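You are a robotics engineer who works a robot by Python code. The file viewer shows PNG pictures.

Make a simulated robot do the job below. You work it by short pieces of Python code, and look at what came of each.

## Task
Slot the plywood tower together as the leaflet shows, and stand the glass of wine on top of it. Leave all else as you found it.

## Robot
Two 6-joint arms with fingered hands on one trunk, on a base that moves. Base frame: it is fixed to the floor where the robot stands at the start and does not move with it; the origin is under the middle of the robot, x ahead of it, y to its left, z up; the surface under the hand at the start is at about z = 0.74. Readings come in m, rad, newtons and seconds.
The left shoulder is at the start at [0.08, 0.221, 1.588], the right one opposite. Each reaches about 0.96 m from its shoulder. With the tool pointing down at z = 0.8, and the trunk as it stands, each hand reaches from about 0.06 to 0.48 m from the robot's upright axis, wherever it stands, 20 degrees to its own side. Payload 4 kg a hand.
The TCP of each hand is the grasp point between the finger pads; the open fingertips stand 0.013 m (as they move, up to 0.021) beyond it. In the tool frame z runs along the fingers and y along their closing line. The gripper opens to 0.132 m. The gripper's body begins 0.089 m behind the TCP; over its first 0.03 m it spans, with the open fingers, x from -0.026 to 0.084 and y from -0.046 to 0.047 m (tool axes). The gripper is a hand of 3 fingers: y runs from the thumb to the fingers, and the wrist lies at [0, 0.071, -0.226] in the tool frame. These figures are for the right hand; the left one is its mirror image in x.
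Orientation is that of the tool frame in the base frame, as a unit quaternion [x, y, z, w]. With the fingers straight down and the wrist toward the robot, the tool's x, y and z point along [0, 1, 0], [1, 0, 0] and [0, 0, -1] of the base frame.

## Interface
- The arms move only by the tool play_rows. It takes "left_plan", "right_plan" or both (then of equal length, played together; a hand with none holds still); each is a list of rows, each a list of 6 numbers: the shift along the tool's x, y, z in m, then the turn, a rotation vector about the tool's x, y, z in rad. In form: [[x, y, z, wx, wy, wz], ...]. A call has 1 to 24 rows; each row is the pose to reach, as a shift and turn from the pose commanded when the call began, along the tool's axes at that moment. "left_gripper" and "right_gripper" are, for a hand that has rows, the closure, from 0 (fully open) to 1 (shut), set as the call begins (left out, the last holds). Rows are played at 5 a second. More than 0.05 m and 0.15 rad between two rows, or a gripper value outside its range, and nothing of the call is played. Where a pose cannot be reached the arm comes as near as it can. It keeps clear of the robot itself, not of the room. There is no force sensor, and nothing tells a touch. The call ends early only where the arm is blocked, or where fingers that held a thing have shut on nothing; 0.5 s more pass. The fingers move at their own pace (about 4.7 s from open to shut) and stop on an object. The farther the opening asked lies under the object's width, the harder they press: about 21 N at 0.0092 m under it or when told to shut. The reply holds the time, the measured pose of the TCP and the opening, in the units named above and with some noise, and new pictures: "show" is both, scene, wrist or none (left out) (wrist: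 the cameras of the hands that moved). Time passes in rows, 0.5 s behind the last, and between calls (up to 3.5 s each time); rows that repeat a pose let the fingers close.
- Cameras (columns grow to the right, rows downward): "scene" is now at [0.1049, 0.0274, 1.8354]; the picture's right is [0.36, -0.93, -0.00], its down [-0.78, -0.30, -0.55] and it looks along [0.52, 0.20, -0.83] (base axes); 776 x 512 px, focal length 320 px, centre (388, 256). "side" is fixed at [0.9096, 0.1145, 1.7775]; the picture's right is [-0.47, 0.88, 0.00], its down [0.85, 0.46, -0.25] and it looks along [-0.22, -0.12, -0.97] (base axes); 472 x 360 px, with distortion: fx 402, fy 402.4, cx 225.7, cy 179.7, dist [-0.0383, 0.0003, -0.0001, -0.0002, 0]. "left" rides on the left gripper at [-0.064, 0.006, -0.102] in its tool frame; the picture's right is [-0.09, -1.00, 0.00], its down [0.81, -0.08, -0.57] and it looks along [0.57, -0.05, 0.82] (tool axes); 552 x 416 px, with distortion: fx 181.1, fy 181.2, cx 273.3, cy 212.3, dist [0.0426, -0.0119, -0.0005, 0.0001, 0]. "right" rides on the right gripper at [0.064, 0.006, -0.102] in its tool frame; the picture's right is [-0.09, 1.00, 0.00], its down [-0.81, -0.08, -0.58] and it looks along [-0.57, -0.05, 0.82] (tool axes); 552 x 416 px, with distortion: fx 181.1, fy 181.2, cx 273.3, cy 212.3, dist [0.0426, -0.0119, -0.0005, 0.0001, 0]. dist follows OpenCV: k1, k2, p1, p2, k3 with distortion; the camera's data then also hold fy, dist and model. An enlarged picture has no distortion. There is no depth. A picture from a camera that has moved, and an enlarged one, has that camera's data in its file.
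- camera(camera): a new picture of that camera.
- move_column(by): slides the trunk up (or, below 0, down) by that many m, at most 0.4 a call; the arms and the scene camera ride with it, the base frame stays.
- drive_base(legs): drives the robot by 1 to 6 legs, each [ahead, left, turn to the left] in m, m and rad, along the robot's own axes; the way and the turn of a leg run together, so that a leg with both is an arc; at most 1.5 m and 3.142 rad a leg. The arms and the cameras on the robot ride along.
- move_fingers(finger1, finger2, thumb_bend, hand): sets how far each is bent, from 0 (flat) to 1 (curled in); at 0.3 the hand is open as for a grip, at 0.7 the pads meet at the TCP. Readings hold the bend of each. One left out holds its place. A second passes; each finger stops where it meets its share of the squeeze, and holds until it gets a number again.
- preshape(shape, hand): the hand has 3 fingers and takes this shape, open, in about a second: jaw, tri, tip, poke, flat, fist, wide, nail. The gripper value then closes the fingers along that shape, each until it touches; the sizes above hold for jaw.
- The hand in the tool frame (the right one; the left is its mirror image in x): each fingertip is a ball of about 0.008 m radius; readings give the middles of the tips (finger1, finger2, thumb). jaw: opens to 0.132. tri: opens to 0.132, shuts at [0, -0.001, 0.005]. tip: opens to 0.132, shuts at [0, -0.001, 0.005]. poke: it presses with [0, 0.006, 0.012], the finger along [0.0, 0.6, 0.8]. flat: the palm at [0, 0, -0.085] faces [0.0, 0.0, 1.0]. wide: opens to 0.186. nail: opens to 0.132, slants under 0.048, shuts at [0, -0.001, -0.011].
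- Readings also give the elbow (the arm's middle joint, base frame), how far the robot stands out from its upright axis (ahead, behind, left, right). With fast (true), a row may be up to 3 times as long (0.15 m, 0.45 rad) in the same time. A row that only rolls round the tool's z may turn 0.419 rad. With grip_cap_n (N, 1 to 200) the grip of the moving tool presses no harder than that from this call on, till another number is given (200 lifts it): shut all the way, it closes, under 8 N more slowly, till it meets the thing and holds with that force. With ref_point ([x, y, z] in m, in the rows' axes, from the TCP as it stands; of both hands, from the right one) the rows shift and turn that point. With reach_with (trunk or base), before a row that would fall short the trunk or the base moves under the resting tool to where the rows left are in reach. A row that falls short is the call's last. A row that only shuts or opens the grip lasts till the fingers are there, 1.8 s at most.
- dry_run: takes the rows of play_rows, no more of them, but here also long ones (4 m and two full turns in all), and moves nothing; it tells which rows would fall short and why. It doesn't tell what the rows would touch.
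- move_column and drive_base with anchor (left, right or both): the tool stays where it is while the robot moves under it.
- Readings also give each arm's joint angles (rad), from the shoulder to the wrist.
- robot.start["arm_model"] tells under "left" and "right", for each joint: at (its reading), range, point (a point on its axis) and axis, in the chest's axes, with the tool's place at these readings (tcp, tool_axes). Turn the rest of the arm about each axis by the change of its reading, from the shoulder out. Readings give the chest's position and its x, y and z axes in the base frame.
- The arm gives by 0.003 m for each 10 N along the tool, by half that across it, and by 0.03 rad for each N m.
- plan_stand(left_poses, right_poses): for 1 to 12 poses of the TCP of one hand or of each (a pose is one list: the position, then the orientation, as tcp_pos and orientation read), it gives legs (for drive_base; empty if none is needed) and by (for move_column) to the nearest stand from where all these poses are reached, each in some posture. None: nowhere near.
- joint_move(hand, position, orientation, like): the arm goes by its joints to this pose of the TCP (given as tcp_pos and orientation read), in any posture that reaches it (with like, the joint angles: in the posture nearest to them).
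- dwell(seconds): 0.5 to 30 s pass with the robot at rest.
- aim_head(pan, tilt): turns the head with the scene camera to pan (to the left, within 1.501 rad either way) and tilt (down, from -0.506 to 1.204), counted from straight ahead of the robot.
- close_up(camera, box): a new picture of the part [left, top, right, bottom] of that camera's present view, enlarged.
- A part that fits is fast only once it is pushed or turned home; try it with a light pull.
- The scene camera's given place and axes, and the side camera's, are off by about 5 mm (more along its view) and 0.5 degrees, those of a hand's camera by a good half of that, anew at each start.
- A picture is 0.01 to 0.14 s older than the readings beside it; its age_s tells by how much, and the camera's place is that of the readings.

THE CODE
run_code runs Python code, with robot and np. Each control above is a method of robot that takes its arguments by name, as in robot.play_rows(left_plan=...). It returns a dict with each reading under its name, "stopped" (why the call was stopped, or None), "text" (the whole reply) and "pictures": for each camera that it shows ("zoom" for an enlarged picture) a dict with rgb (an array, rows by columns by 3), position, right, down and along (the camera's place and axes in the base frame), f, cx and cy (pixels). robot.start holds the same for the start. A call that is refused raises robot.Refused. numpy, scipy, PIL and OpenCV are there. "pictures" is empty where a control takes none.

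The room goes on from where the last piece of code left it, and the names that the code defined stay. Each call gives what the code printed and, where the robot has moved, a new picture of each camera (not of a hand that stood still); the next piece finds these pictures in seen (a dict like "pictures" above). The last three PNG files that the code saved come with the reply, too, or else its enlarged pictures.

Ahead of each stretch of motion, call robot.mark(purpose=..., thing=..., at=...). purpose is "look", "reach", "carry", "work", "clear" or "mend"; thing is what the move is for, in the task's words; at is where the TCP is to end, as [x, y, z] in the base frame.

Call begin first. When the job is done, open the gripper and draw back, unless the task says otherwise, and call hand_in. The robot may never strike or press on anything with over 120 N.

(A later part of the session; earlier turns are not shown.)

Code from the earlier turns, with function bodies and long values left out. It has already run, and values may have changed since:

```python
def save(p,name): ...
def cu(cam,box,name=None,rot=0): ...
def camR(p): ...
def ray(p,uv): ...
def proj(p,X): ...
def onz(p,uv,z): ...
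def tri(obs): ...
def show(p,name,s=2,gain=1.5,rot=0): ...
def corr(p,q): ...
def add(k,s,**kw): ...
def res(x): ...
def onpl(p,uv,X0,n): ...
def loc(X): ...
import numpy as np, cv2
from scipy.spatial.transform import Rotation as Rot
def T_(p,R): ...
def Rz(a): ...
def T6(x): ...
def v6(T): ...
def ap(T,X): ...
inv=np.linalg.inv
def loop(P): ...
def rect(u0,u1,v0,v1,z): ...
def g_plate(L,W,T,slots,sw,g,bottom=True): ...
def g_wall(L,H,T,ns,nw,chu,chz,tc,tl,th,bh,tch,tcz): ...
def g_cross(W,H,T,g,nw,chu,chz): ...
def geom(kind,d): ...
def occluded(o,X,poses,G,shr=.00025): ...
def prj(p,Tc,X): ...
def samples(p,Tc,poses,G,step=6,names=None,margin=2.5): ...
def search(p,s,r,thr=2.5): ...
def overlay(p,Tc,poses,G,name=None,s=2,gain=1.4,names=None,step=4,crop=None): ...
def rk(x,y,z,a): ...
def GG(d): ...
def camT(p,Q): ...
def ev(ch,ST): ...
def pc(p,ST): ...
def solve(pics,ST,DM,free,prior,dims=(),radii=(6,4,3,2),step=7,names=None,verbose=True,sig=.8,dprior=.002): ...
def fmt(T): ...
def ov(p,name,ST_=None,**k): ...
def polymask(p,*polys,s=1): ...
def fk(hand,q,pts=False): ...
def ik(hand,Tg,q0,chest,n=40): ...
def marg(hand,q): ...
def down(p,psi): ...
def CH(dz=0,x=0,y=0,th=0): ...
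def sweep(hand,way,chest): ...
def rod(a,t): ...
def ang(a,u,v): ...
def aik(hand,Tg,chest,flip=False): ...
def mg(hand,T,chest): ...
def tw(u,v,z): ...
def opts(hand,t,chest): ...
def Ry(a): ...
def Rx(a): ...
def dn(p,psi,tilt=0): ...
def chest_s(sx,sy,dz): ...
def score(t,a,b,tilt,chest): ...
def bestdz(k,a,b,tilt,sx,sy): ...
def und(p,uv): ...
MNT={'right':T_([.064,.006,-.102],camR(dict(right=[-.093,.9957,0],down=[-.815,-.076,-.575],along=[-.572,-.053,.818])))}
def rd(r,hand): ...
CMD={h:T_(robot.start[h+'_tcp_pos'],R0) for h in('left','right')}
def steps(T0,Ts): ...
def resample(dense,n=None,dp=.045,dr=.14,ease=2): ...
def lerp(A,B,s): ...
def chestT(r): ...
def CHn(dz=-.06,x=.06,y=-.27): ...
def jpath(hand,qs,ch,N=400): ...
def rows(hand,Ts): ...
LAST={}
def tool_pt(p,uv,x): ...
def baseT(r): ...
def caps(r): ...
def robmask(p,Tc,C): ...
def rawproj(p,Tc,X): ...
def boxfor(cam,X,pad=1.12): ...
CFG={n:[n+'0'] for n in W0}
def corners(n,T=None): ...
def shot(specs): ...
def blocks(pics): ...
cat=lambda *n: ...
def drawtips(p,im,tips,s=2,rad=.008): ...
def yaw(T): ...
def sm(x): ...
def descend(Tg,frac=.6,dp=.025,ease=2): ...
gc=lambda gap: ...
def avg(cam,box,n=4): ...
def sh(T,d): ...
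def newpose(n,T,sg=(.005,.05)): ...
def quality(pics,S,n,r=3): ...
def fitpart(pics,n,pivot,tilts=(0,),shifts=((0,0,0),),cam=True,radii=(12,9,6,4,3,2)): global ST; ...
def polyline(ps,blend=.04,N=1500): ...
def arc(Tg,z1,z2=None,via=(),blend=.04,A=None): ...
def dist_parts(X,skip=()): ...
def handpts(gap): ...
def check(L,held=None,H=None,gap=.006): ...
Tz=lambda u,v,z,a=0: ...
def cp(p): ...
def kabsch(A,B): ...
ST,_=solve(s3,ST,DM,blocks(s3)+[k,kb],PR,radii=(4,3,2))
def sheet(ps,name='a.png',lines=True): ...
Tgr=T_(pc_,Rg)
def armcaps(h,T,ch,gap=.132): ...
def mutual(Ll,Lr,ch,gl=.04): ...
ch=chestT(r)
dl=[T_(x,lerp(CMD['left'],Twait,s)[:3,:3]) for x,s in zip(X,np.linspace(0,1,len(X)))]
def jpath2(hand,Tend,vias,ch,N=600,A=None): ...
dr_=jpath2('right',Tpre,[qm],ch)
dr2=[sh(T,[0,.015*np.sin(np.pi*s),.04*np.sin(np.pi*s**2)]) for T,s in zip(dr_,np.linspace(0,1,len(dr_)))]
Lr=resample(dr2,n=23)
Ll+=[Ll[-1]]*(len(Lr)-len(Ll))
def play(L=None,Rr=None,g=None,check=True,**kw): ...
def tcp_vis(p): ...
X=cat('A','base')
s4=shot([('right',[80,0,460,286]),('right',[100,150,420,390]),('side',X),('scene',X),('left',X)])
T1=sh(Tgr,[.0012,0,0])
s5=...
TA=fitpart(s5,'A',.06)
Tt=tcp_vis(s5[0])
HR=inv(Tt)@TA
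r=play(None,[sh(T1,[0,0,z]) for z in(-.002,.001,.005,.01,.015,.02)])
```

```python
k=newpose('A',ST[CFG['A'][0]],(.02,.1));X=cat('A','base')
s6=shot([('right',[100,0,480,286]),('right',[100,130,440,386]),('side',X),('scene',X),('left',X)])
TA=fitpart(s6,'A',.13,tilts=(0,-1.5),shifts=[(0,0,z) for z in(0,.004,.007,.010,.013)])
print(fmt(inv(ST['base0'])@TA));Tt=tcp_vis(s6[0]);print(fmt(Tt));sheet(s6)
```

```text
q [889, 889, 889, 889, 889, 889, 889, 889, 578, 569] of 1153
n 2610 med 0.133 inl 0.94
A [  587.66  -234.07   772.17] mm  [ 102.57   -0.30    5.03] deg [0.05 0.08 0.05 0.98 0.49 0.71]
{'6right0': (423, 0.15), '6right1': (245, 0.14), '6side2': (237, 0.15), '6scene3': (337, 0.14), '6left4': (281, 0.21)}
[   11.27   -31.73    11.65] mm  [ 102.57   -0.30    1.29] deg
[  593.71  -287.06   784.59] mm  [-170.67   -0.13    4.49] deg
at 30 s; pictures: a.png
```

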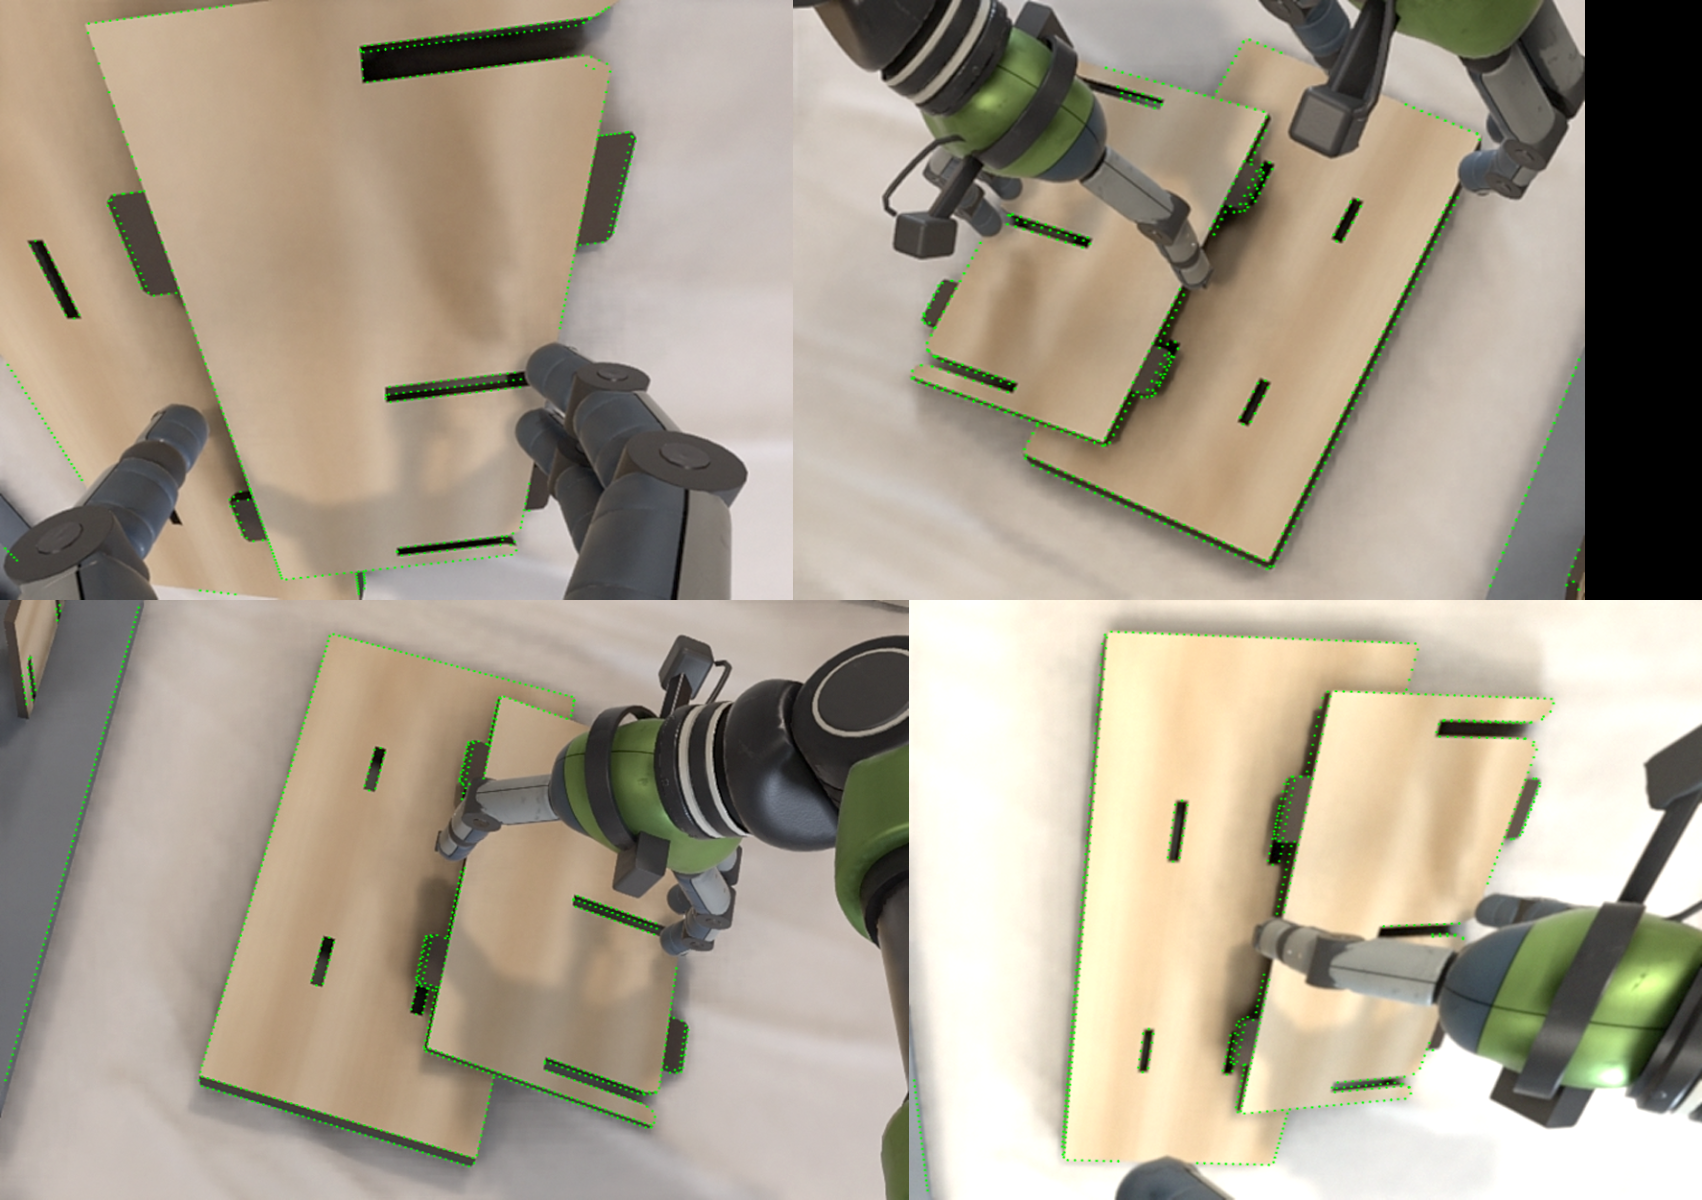

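```python
CMD['right']=Tt.copy()
def edgepose(TA,u,tilt,zf):
    Rg=Rz(np.radians(yaw(TA)))@Rx(np.radians(180+tilt));T=T_(ap(TA,[u,0,.060]),Rg);T[:3,3]+=Rg[:,2]*((zf-ap(T,[0,.067,.0052])[2])/Rg[2,2]);return T
T1=edgepose(TA,0,8.9,.7485);print(ap(T1,[[0,.067,.0052],[0,-.067,.0042]]))
bu,bv=ST['base0'][:3,0],ST['base0'][:3,1]
T2=sh(T1,-bu*.127);T2[:3,:3]=Rz(np.radians(-1))@T2[:3,:3]
robot.mark(purpose='mend',thing='fallen long wall of the tower',at=T2[:3,3].tolist())
r=play(None,[lerp(CMD['right'],T1@Tz(0,0,-.018),s) for s in(.3,.7,1)]+[T1@Tz(0,0,-z) for z in(.014,.008,.003,0)],right_gripper=gc(.130))
r=play(None,[T1]*4+[lerp(T1,T2,sm(s)) for s in np.linspace(0,1,12)[1:]],right_gripper=gc(.113),grip_cap_n=4)
def lookW(T,shifts=((0,0,0),),tilts=(0,),pivot=.06):
    global cur
    k=newpose('A',T,(.02,.1));X=cat('A','base')
    cur=shot([('right',[100,0,480,286]),('right',[100,130,440,386]),('side',X),('scene',X),('left',X)])
    TA=fitpart(cur,'A',pivot,tilts,shifts);Tt=tcp_vis(cur[0]);print(fmt(Tt),fmt(CMD['right']));print('tips in wall frame',ap(inv(TA)@Tt,LAST['r']['right_fingertips'])*1000);sheet(cur);print('in hand',fmt(inv(Tt)@TA));print('on base',fmt(inv(ST['base0'])@TA));return TA,inv(Tt)@TA
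TA,HR=lookW(T2@inv(T1)@TA,[(0,0,0),(.005,0,0),(0,0,.003)])
```

```text
[[ 0.5987 -0.3583  0.7485]
 [ 0.5871 -0.2266  0.7702]]
t 31.8 right gap 0.1299 err [ 0.4 -0.1  0.2] [ 1.2 -4.8  0.2] trunk 0.09 tips [[72.8, 5.1], [73.4, 5.3], [-74.5, 4.4]]
t 35.9 right gap 0.1197 err [ 1.8 -2.2 -0. ] [-0.9 -3.5 -0.3] trunk 0.09 tips [[66.1, 4.5], [67.5, 6.3], [-67.8, 4.8]]
q [618, 618, 616] of 912
n 2241 med 0.153 inl 0.9
A [  462.75  -242.84   771.98] mm  [ 102.71   -0.07    4.13] deg [0.09 0.16 0.12 1.43 0.94 1.43]
{'7right0': (432, 0.2), '7right1': (300, 0.16), '7side2': (118, 0.24), '7scene3': (260, 0.2), '7left4': (140, 0.3)}
[  467.22  -302.19   764.06] mm  [-171.12   -0.11    4.07] deg [  466.20  -301.43   764.01] mm  [-171.10    0.00    4.03] deg
tips in wall frame [[ 11.7162   5.2893 126.0626]
 [-11.5834   3.5631 127.5593]
 [  0.5413  -3.951   -7.5291]]
in hand [   -0.23   -60.02     1.36] mm  [ -86.18   -0.05   -0.05] deg
on base [ -113.95   -32.35    11.47] mm  [ 102.71   -0.07    0.40] deg
at 36 s; pictures: scene, right, side, a.png
```

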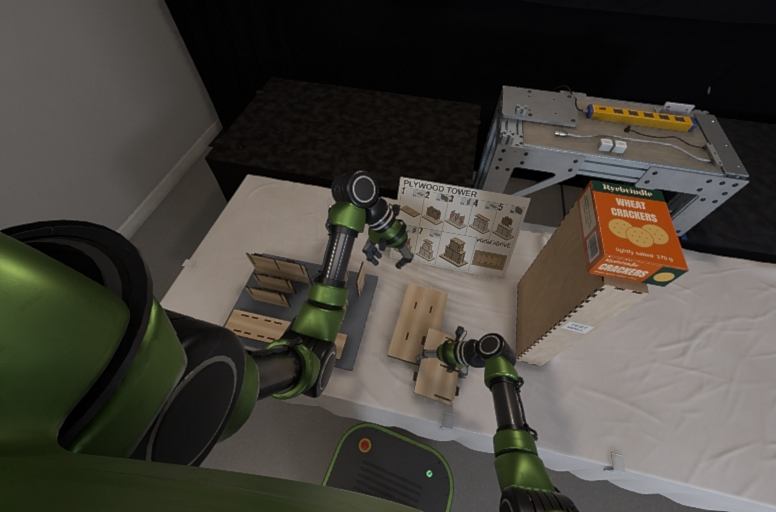

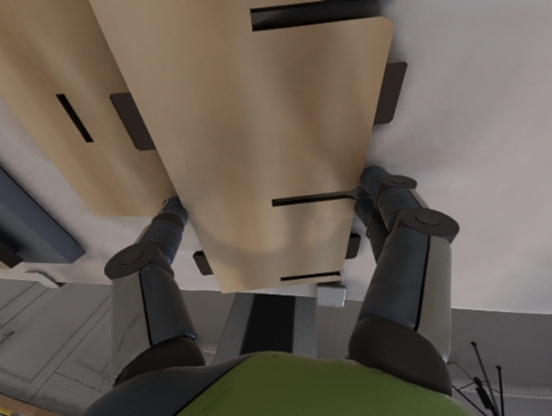

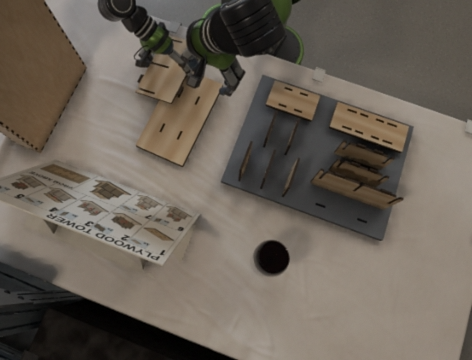

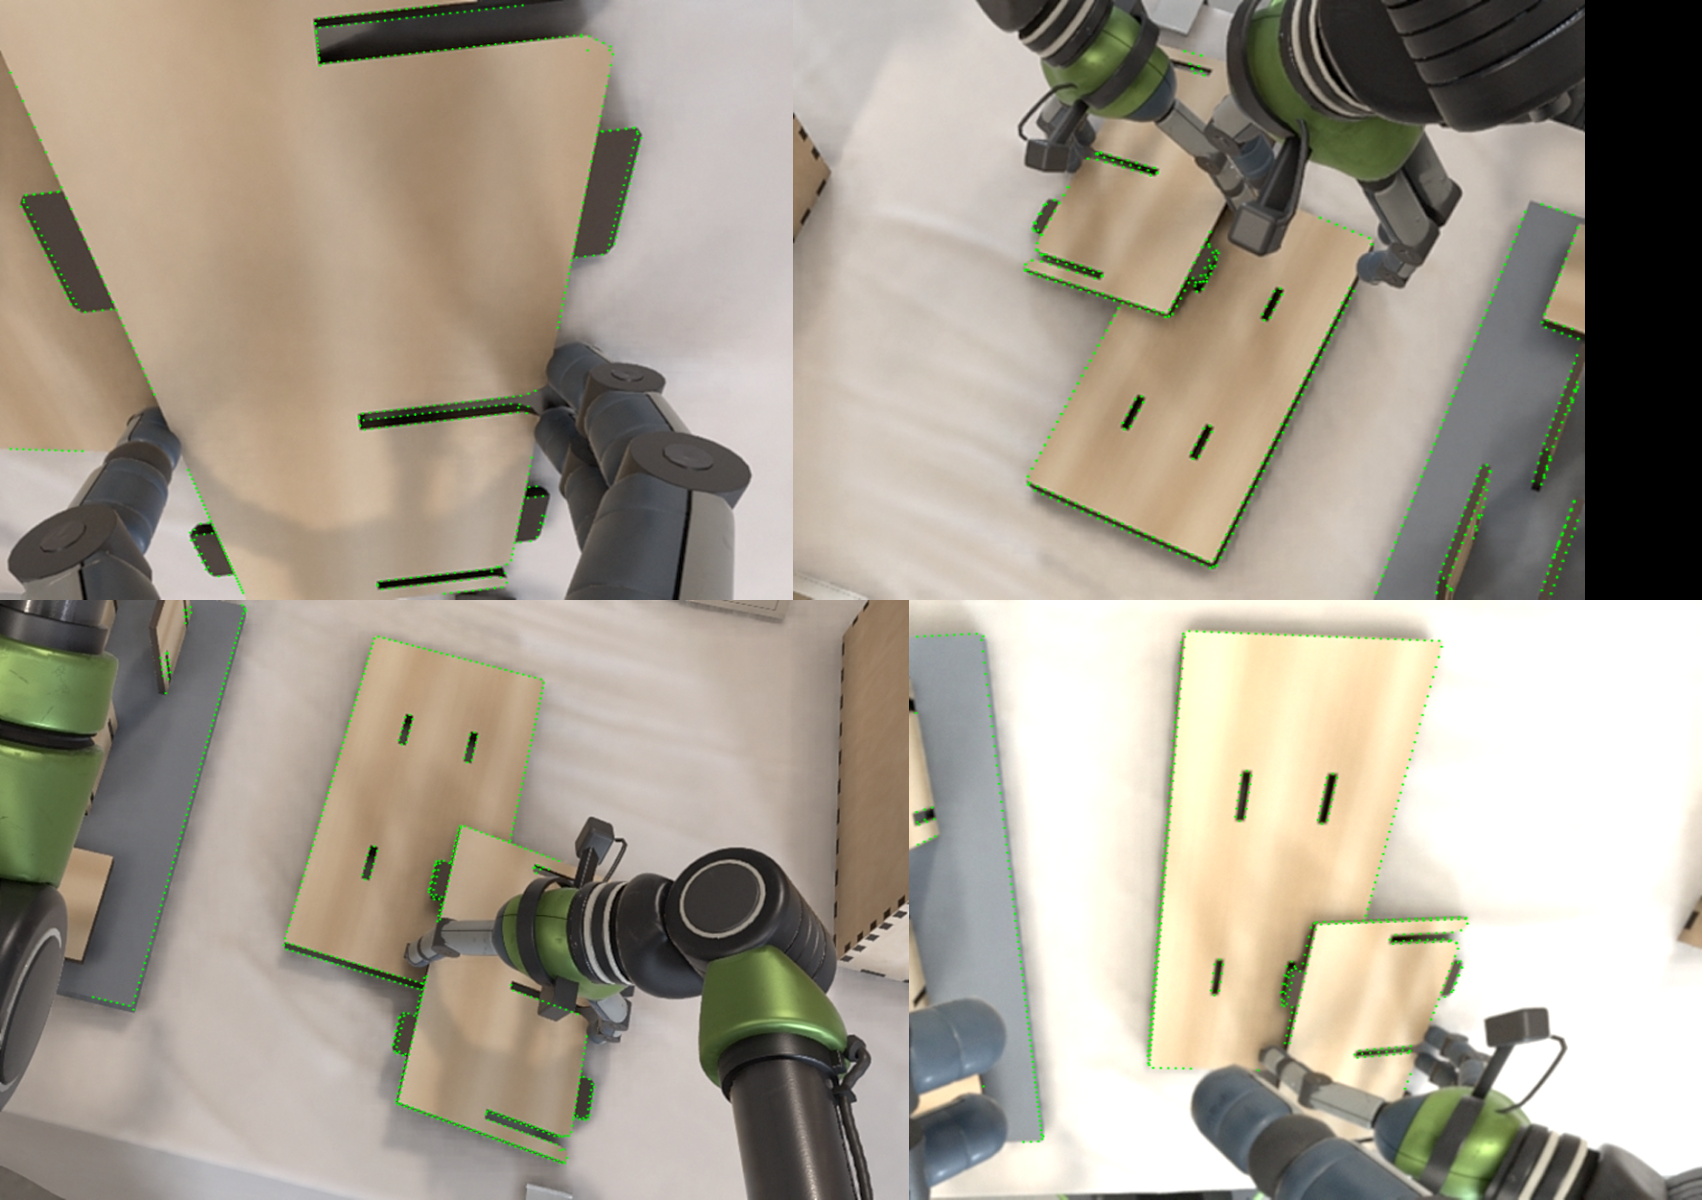

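```python
T2=CMD['right'].copy();T3=sh(T2,bv*.044-bu*.002+[0,0,.001])
r=play(None,[T2]+[lerp(T2,T3,s) for s in(.08,.18,.3,.42,.54,.66,.78,.9,1,1)]+[sh(T3,-bv*d) for d in(.002,.0045,.0065)],right_gripper=0)
Tflat=ST['base0']@T_([-.115,.008,.003],Rx(np.pi/2))
TA,HR=lookW(Tflat,[(0,0,0),(0,0,-.004),(0,0,.004)])
```

```text
t 39.9 right gap 0.1313 err [-0.8  0.5 -0. ] [ 3.  -1.3 -0.1] trunk 0.09 tips [[73.2, 5.6], [73.5, 4.9], [-74.8, 4.4]]
q [657, 657, 656] of 871
n 2448 med 0.138 inl 0.91
A [  461.61  -204.10   763.63] mm  [  90.04   -0.02    2.30] deg [0.08 0.1  0.06 1.41 0.67 1.22]
{'8right0': (381, 0.19), '8right1': (284, 0.15), '8side2': (112, 0.19), '8scene3': (254, 0.2), '8left4': (165, 0.39)}
[  461.06  -263.70   765.53] mm  [-170.88   -0.12    3.96] deg [  461.76  -264.14   765.01] mm  [-171.10    0.00    4.03] deg
tips in wall frame [[ 10.7464 -15.1253 130.5643]
 [-12.733  -14.5188 131.6514]
 [ -4.9143   9.4012 -14.9987]]
in hand [    4.66   -58.37    11.30] mm  [ -99.08    0.17    1.65] deg
on base [ -112.56     6.38     3.11] mm  [  90.04   -0.03   -1.44] deg
at 40 s; pictures: scene, right, side, a.png
```

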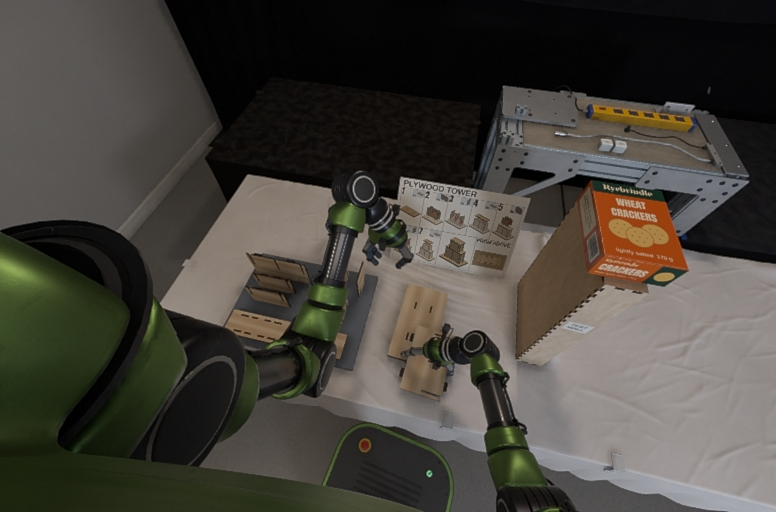

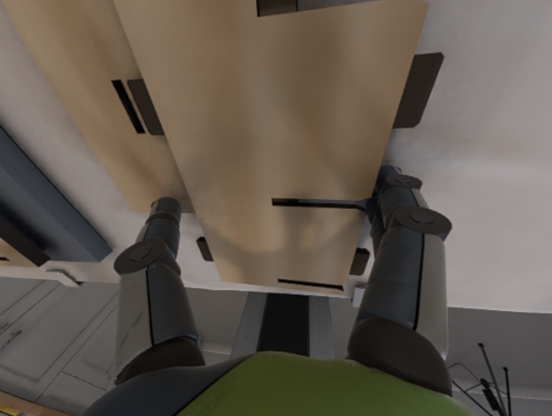

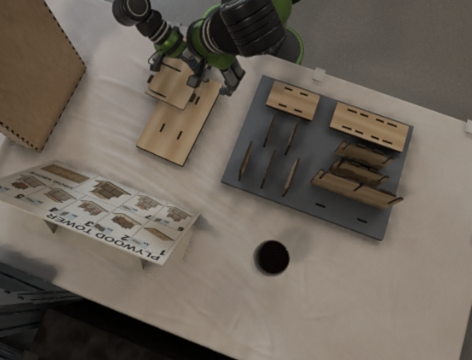

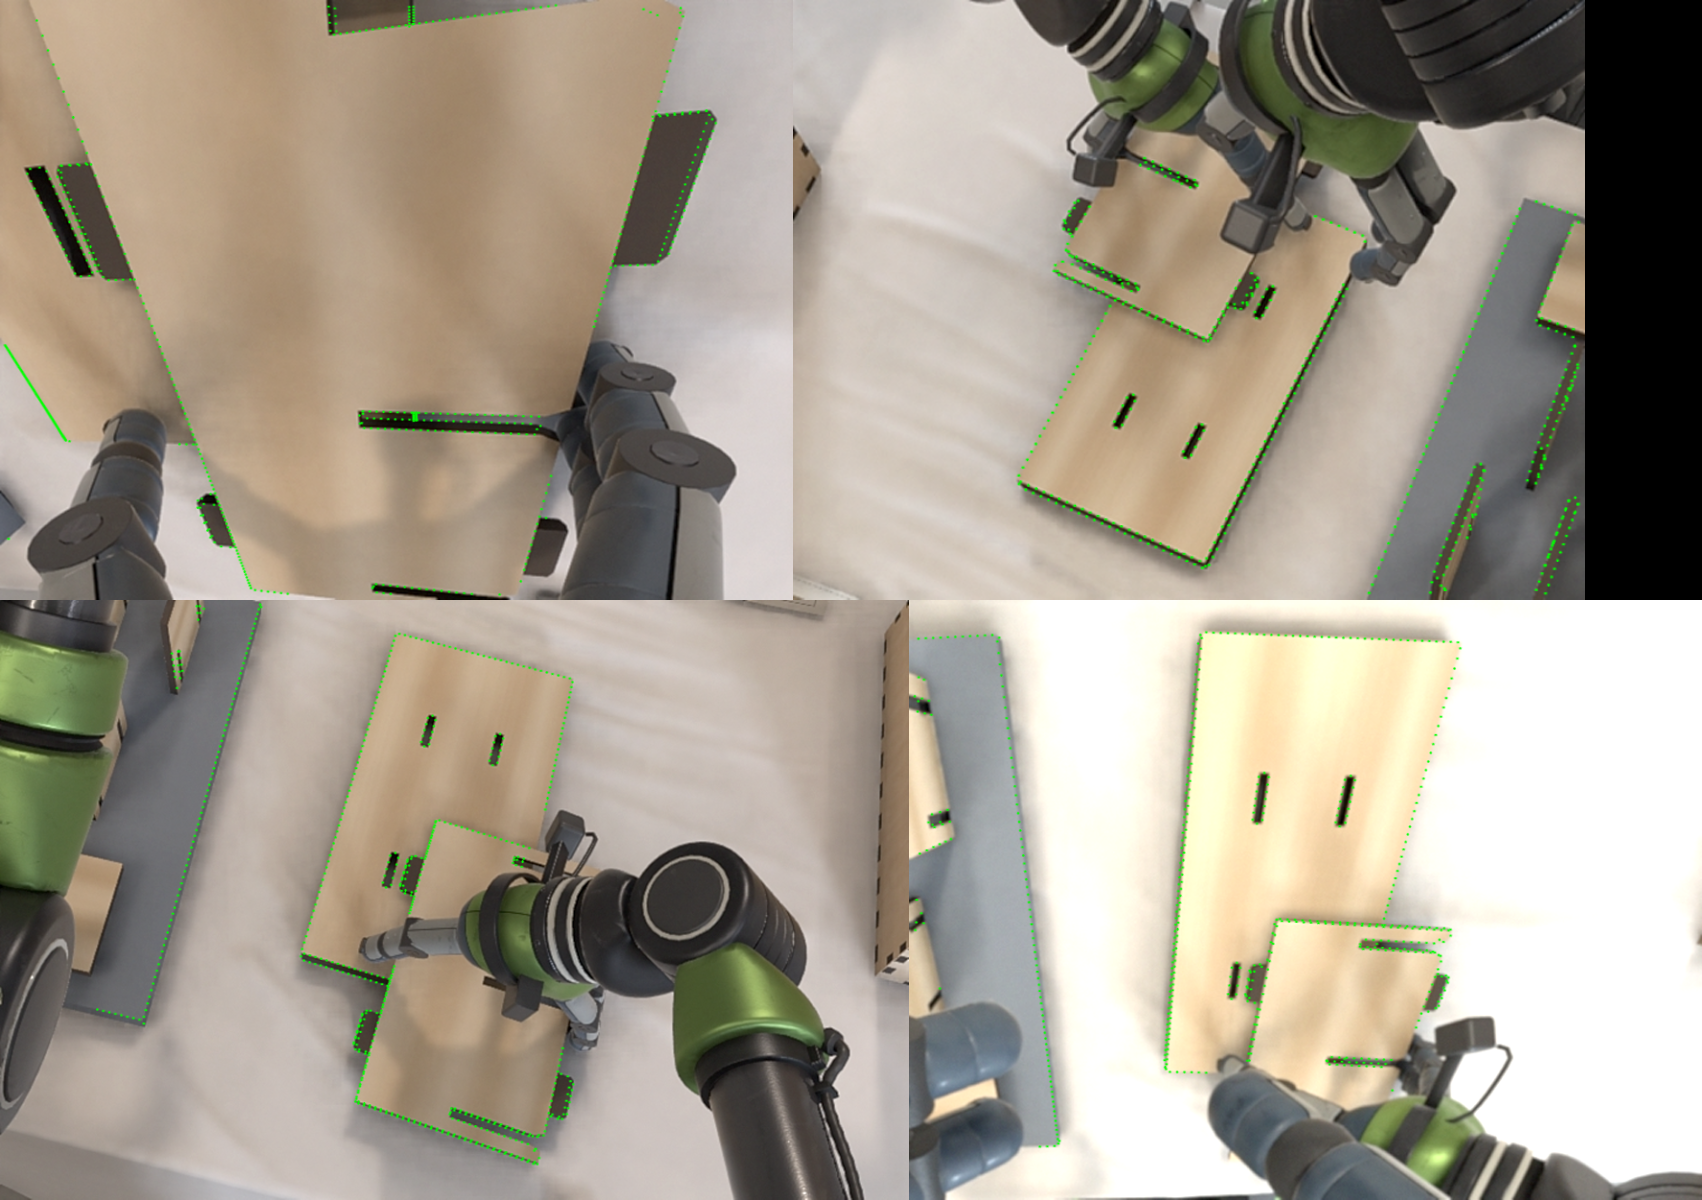

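```python
Tt=tcp_vis(cur[0]);CMD['right']=Tt.copy()
Rg=Rz(np.radians(yaw(TA)+3.4))@Rx(np.pi)
Tg4=T_(ap(TA,[-.0245,-.0075,.060]),Rg);print(ap(inv(TA)@Tg4,LAST['r']['right_fingertips'])*1000,ap(inv(ST['base0'])@Tg4,LAST['r']['right_fingertips'])*1000)
Tm=T_(np.r_[Tg4[:2,3],Tt[2,3]+.001],Rz(np.radians(yaw(TA)+3.4))@Rx(np.radians(188.5)))
r=play(None,[lerp(Tt,Tm,s) for s in(.25,.65,1)]+[lerp(Tm,Tg4,s) for s in(.1,.4,.75,1)])
TA,HR=lookW(TA)
```

```text
[[ -8.5815 -13.0591 132.3869]
 [-32.0221 -12.3481 134.0796]
 [-28.7383 -11.9473 -14.6773]] [[-124.4519 -125.7357  -10.0494]
 [-147.9279 -126.8407   -9.351 ]
 [-140.9158   21.7868   -8.8376]]
t 41.9 right gap 0.1313 err [0.1 0.3 0.5] [-1.8 -4.1 -1.4] trunk 0.09 tips [[73.2, 5.6], [73.5, 4.9], [-74.8, 4.4]]
q [701] of 858
n 2198 med 0.137 inl 0.91
A [  461.62  -204.07   763.59] mm  [  90.01   -0.06    2.31] deg [0.09 0.19 0.07 1.76 0.8  1.63]
{'9right0': (381, 0.13), '9right1': (310, 0.12), '9side2': (106, 0.16), '9scene3': (232, 0.19), '9left4': (157, 0.36)}
[  440.15  -265.23   756.43] mm  [ 179.85   -0.20    5.72] deg [  439.54  -265.02   756.08] mm  [ 180.00    0.00    5.70] deg
tips in wall frame [[ -7.9793 -12.5044 132.645 ]
 [-31.4217 -11.8625 134.3393]
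 [-28.1569 -11.7248 -14.4184]]
in hand [   27.48   -58.70    -7.21] mm  [ -89.86   -0.15    3.41] deg
on base [ -112.55     6.41     3.08] mm  [  90.01   -0.06   -1.42] deg
at 42 s; pictures: scene, right, side, a.png
```

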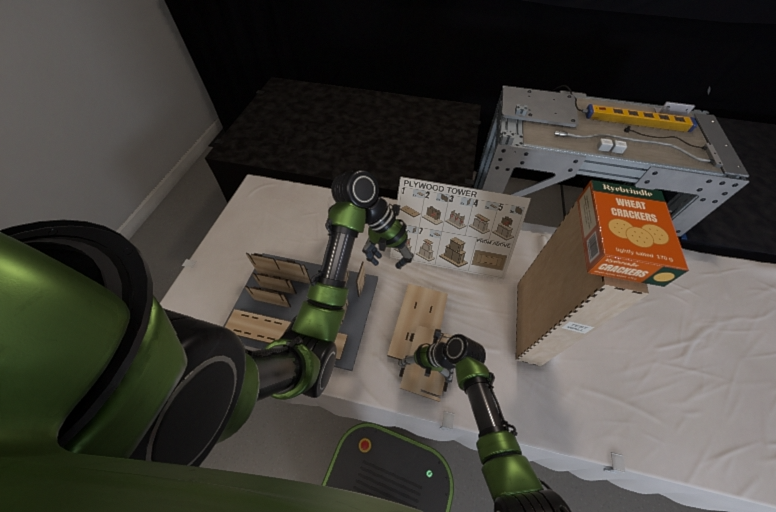

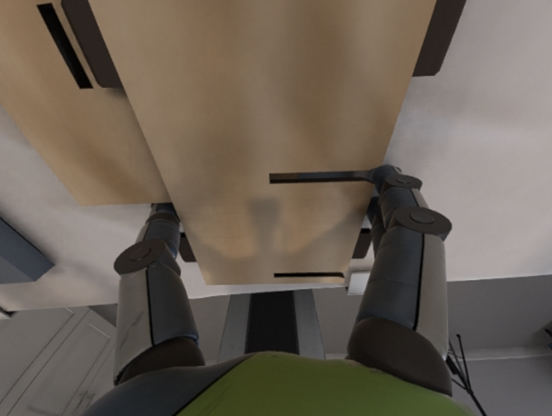

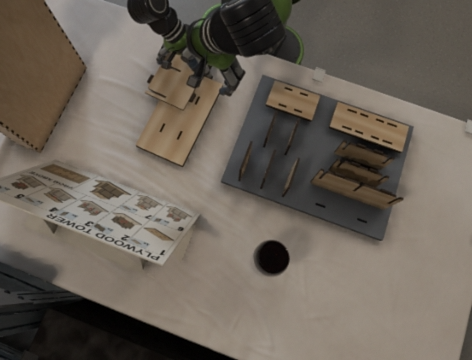

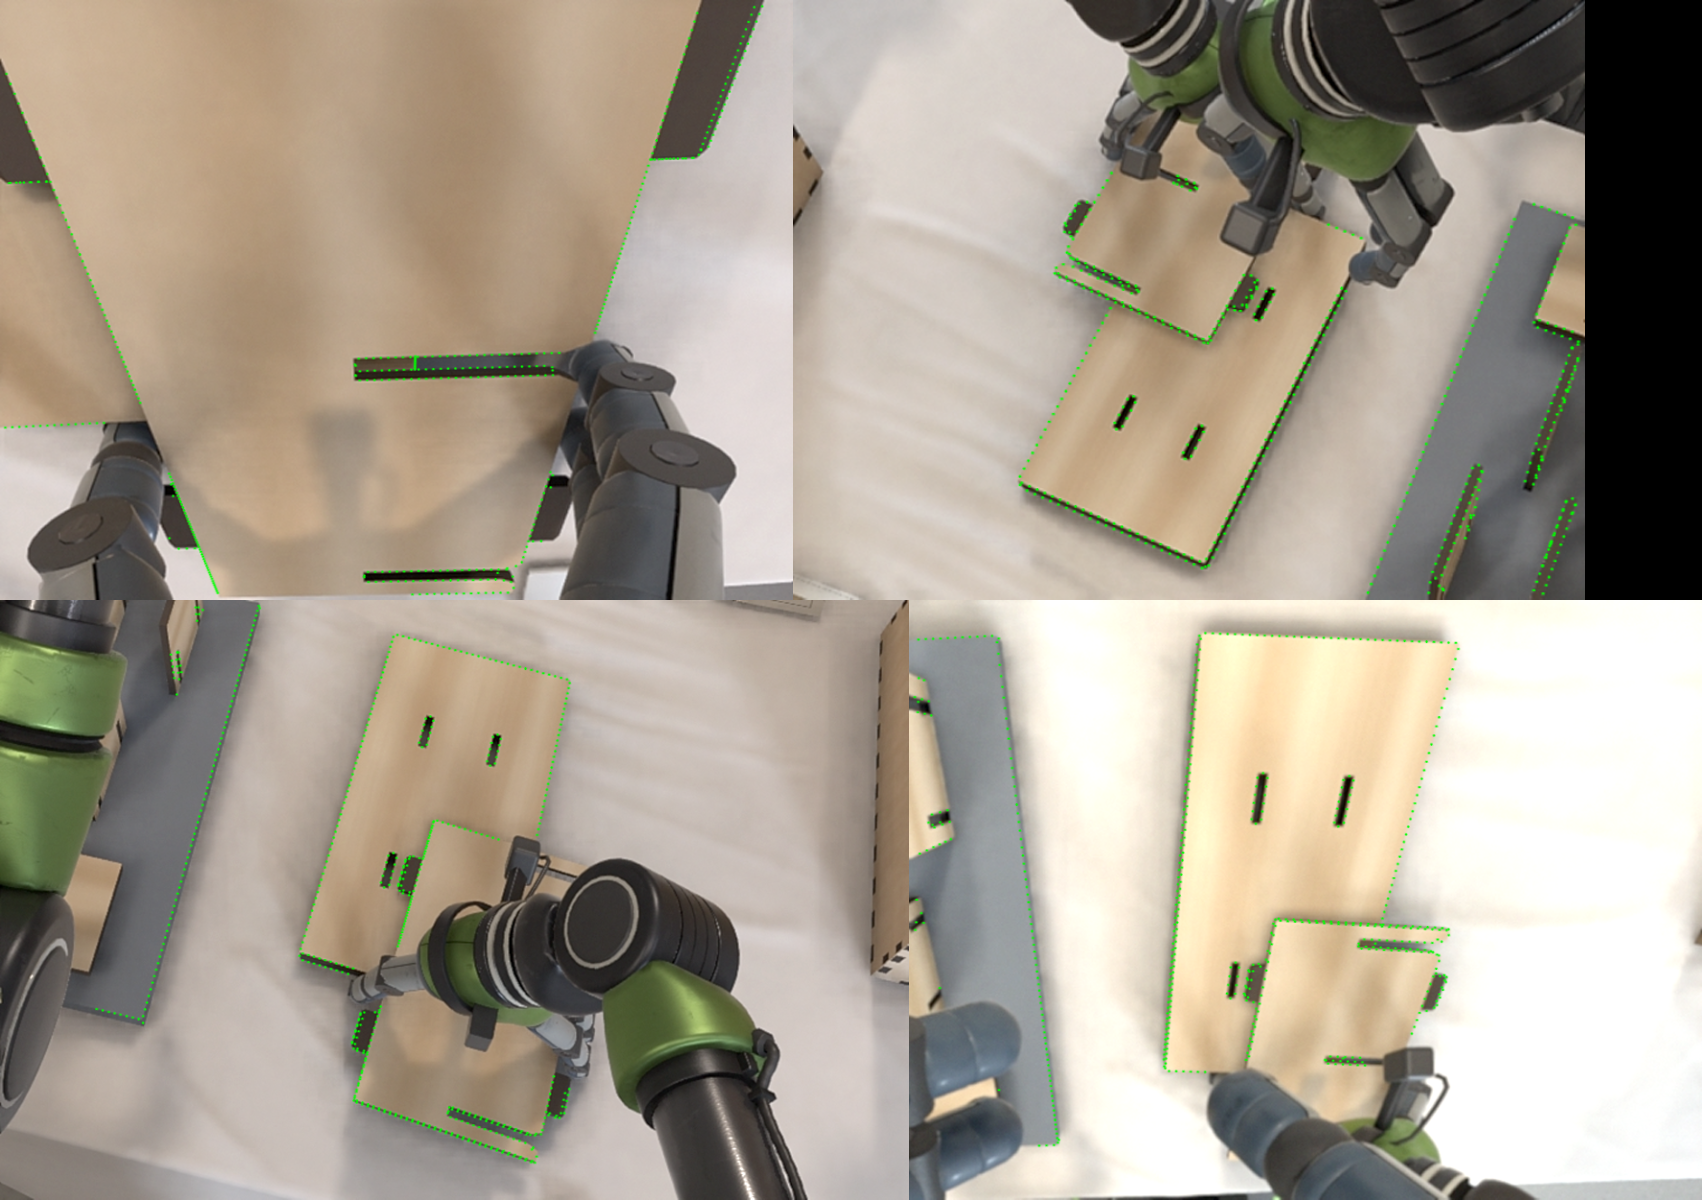

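```python
T4=CMD['right'].copy()
r=play(None,[T4]*5+[sh(T4,[0,0,z]) for z in(.002,.006,.010,.012)],right_gripper=gc(.106),grip_cap_n=14)
TA,HR=lookW(sh(TA,[0,0,.012]))
```

```text
t 44.6 right gap 0.118 err [ 1.  -1.3  0.2] [-1.8 -4.1 -1.4] trunk 0.09 tips [[67.6, 5.3], [66.0, 6.5], [-66.6, 5.5]]
q [599] of 805
n 2138 med 0.152 inl 0.88
A [  460.49  -205.48   774.30] mm  [  89.96    1.04    3.33] deg [0.1  0.22 0.07 1.77 0.84 1.7 ]
{'10right0': (344, 0.14), '10right1': (279, 0.1), '10side2': (104, 0.26), '10scene3': (234, 0.53), '10left4': (158, 0.54)}
[  439.86  -265.48   767.43] mm  [ 179.73   -0.14    5.82] deg [  439.54  -265.02   768.08] mm  [ 180.00    0.00    5.70] deg
tips in wall frame [[ -8.9152 -12.0712 125.7358]
 [-33.0316 -13.7771 125.1892]
 [-26.8156 -13.1705  -7.8099]]
in hand [   26.62   -57.57    -7.08] mm  [ -89.77   -1.20    2.49] deg
on base [ -113.78     5.08    13.78] mm  [  89.96    1.04   -0.41] deg
at 45 s; pictures: scene, right, side, a.png
```

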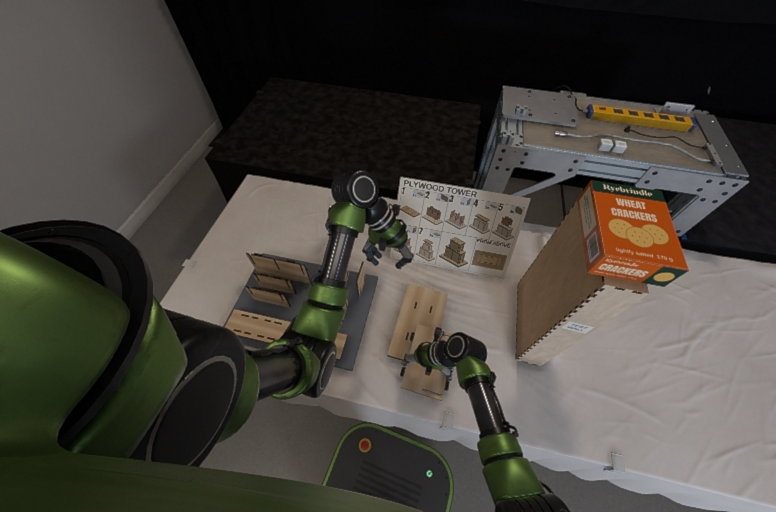

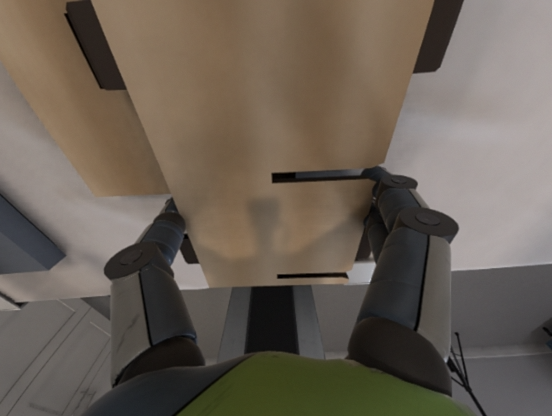

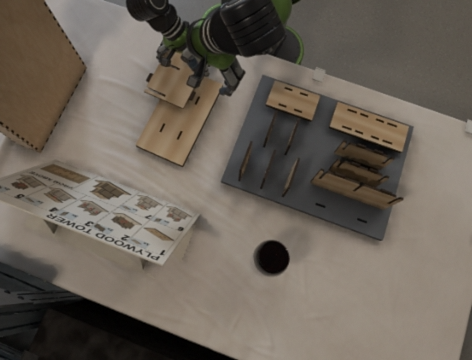

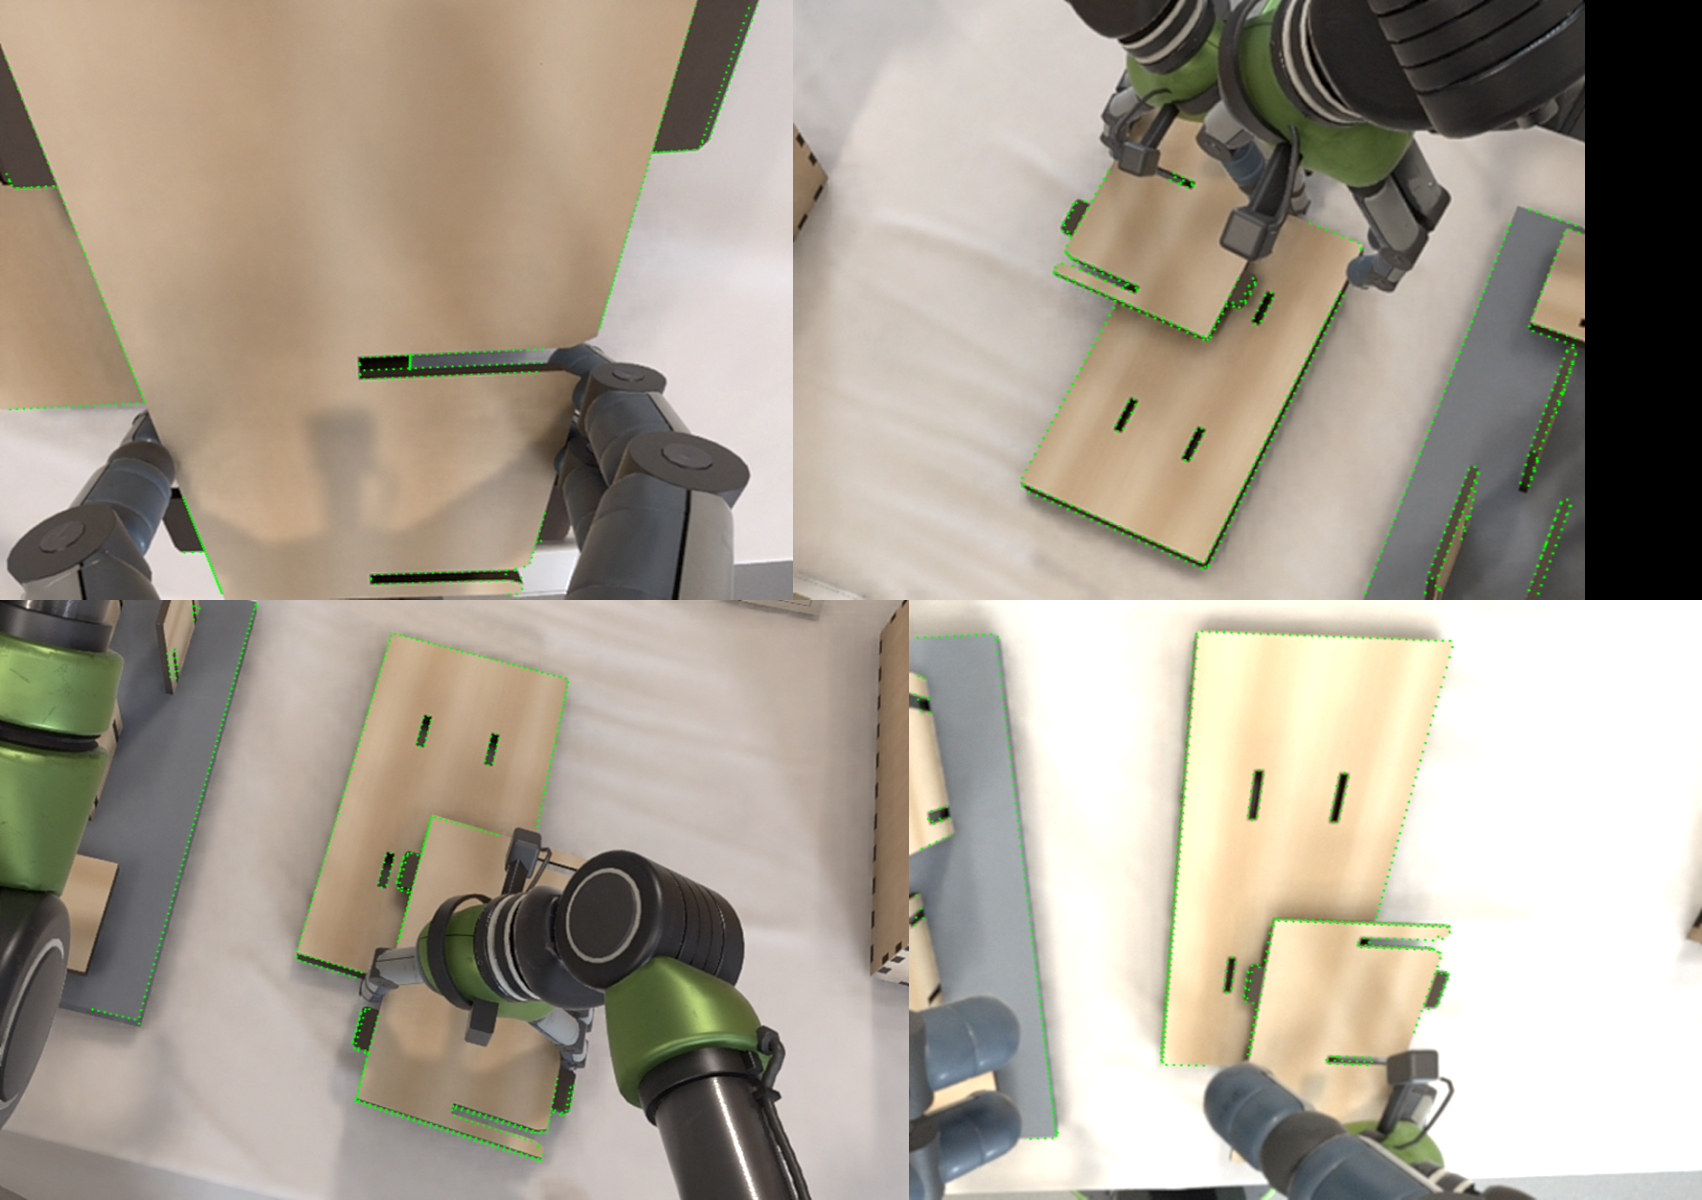

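```python
for k in blocks(cur): print(k,fmt(ST[k]))
TA,HR=lookW(TA,tilts=(0,-1,1))
for k in blocks(cur): print(k,fmt(ST[k]))
ov(cur[3],'b.png',s=3,crop=[230,150,560,500]);ov(cur[4],'c.png',s=3,crop=[150,170,400,400])
```

```text
n10left [   -0.51    -0.21     0.69] mm  [  -0.01   -0.15   -0.00] deg
n10right [    0.01    -0.46    -0.46] mm  [   0.05    0.02   -0.02] deg
n10scene [    0.16    -0.14     0.01] mm  [  -0.01    0.02   -0.00] deg
q [601, 601, 601] of 806
n 2131 med 0.145 inl 0.88
A [  460.45  -205.49   774.23] mm  [  89.97    1.05    3.33] deg [0.1  0.22 0.07 1.77 0.84 1.71]
{'11right0': (339, 0.14), '11right1': (278, 0.11), '11side2': (104, 0.27), '11scene3': (232, 0.48), '11left4': (158, 0.54)}
[  439.82  -265.49   767.36] mm  [ 179.73   -0.14    5.82] deg [  439.54  -265.02   768.08] mm  [ 180.00    0.00    5.70] deg
tips in wall frame [[ -8.9143 -12.0643 125.7326]
 [-33.0307 -13.7703 125.1861]
 [-26.8146 -13.1787  -7.813 ]]
in hand [   26.62   -57.57    -7.08] mm  [ -89.77   -1.20    2.49] deg
on base [ -113.82     5.06    13.72] mm  [  89.97    1.04   -0.40] deg
n11left [   -0.50    -0.21     0.70] mm  [  -0.01   -0.15   -0.00] deg
n11right [    0.02    -0.48    -0.38] mm  [   0.05    0.02   -0.02] deg
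n11scene [    0.16    -0.15     0.05] mm  [  -0.01    0.01   -0.01] deg
at 45 s; pictures: a.png, b.png, c.png
```

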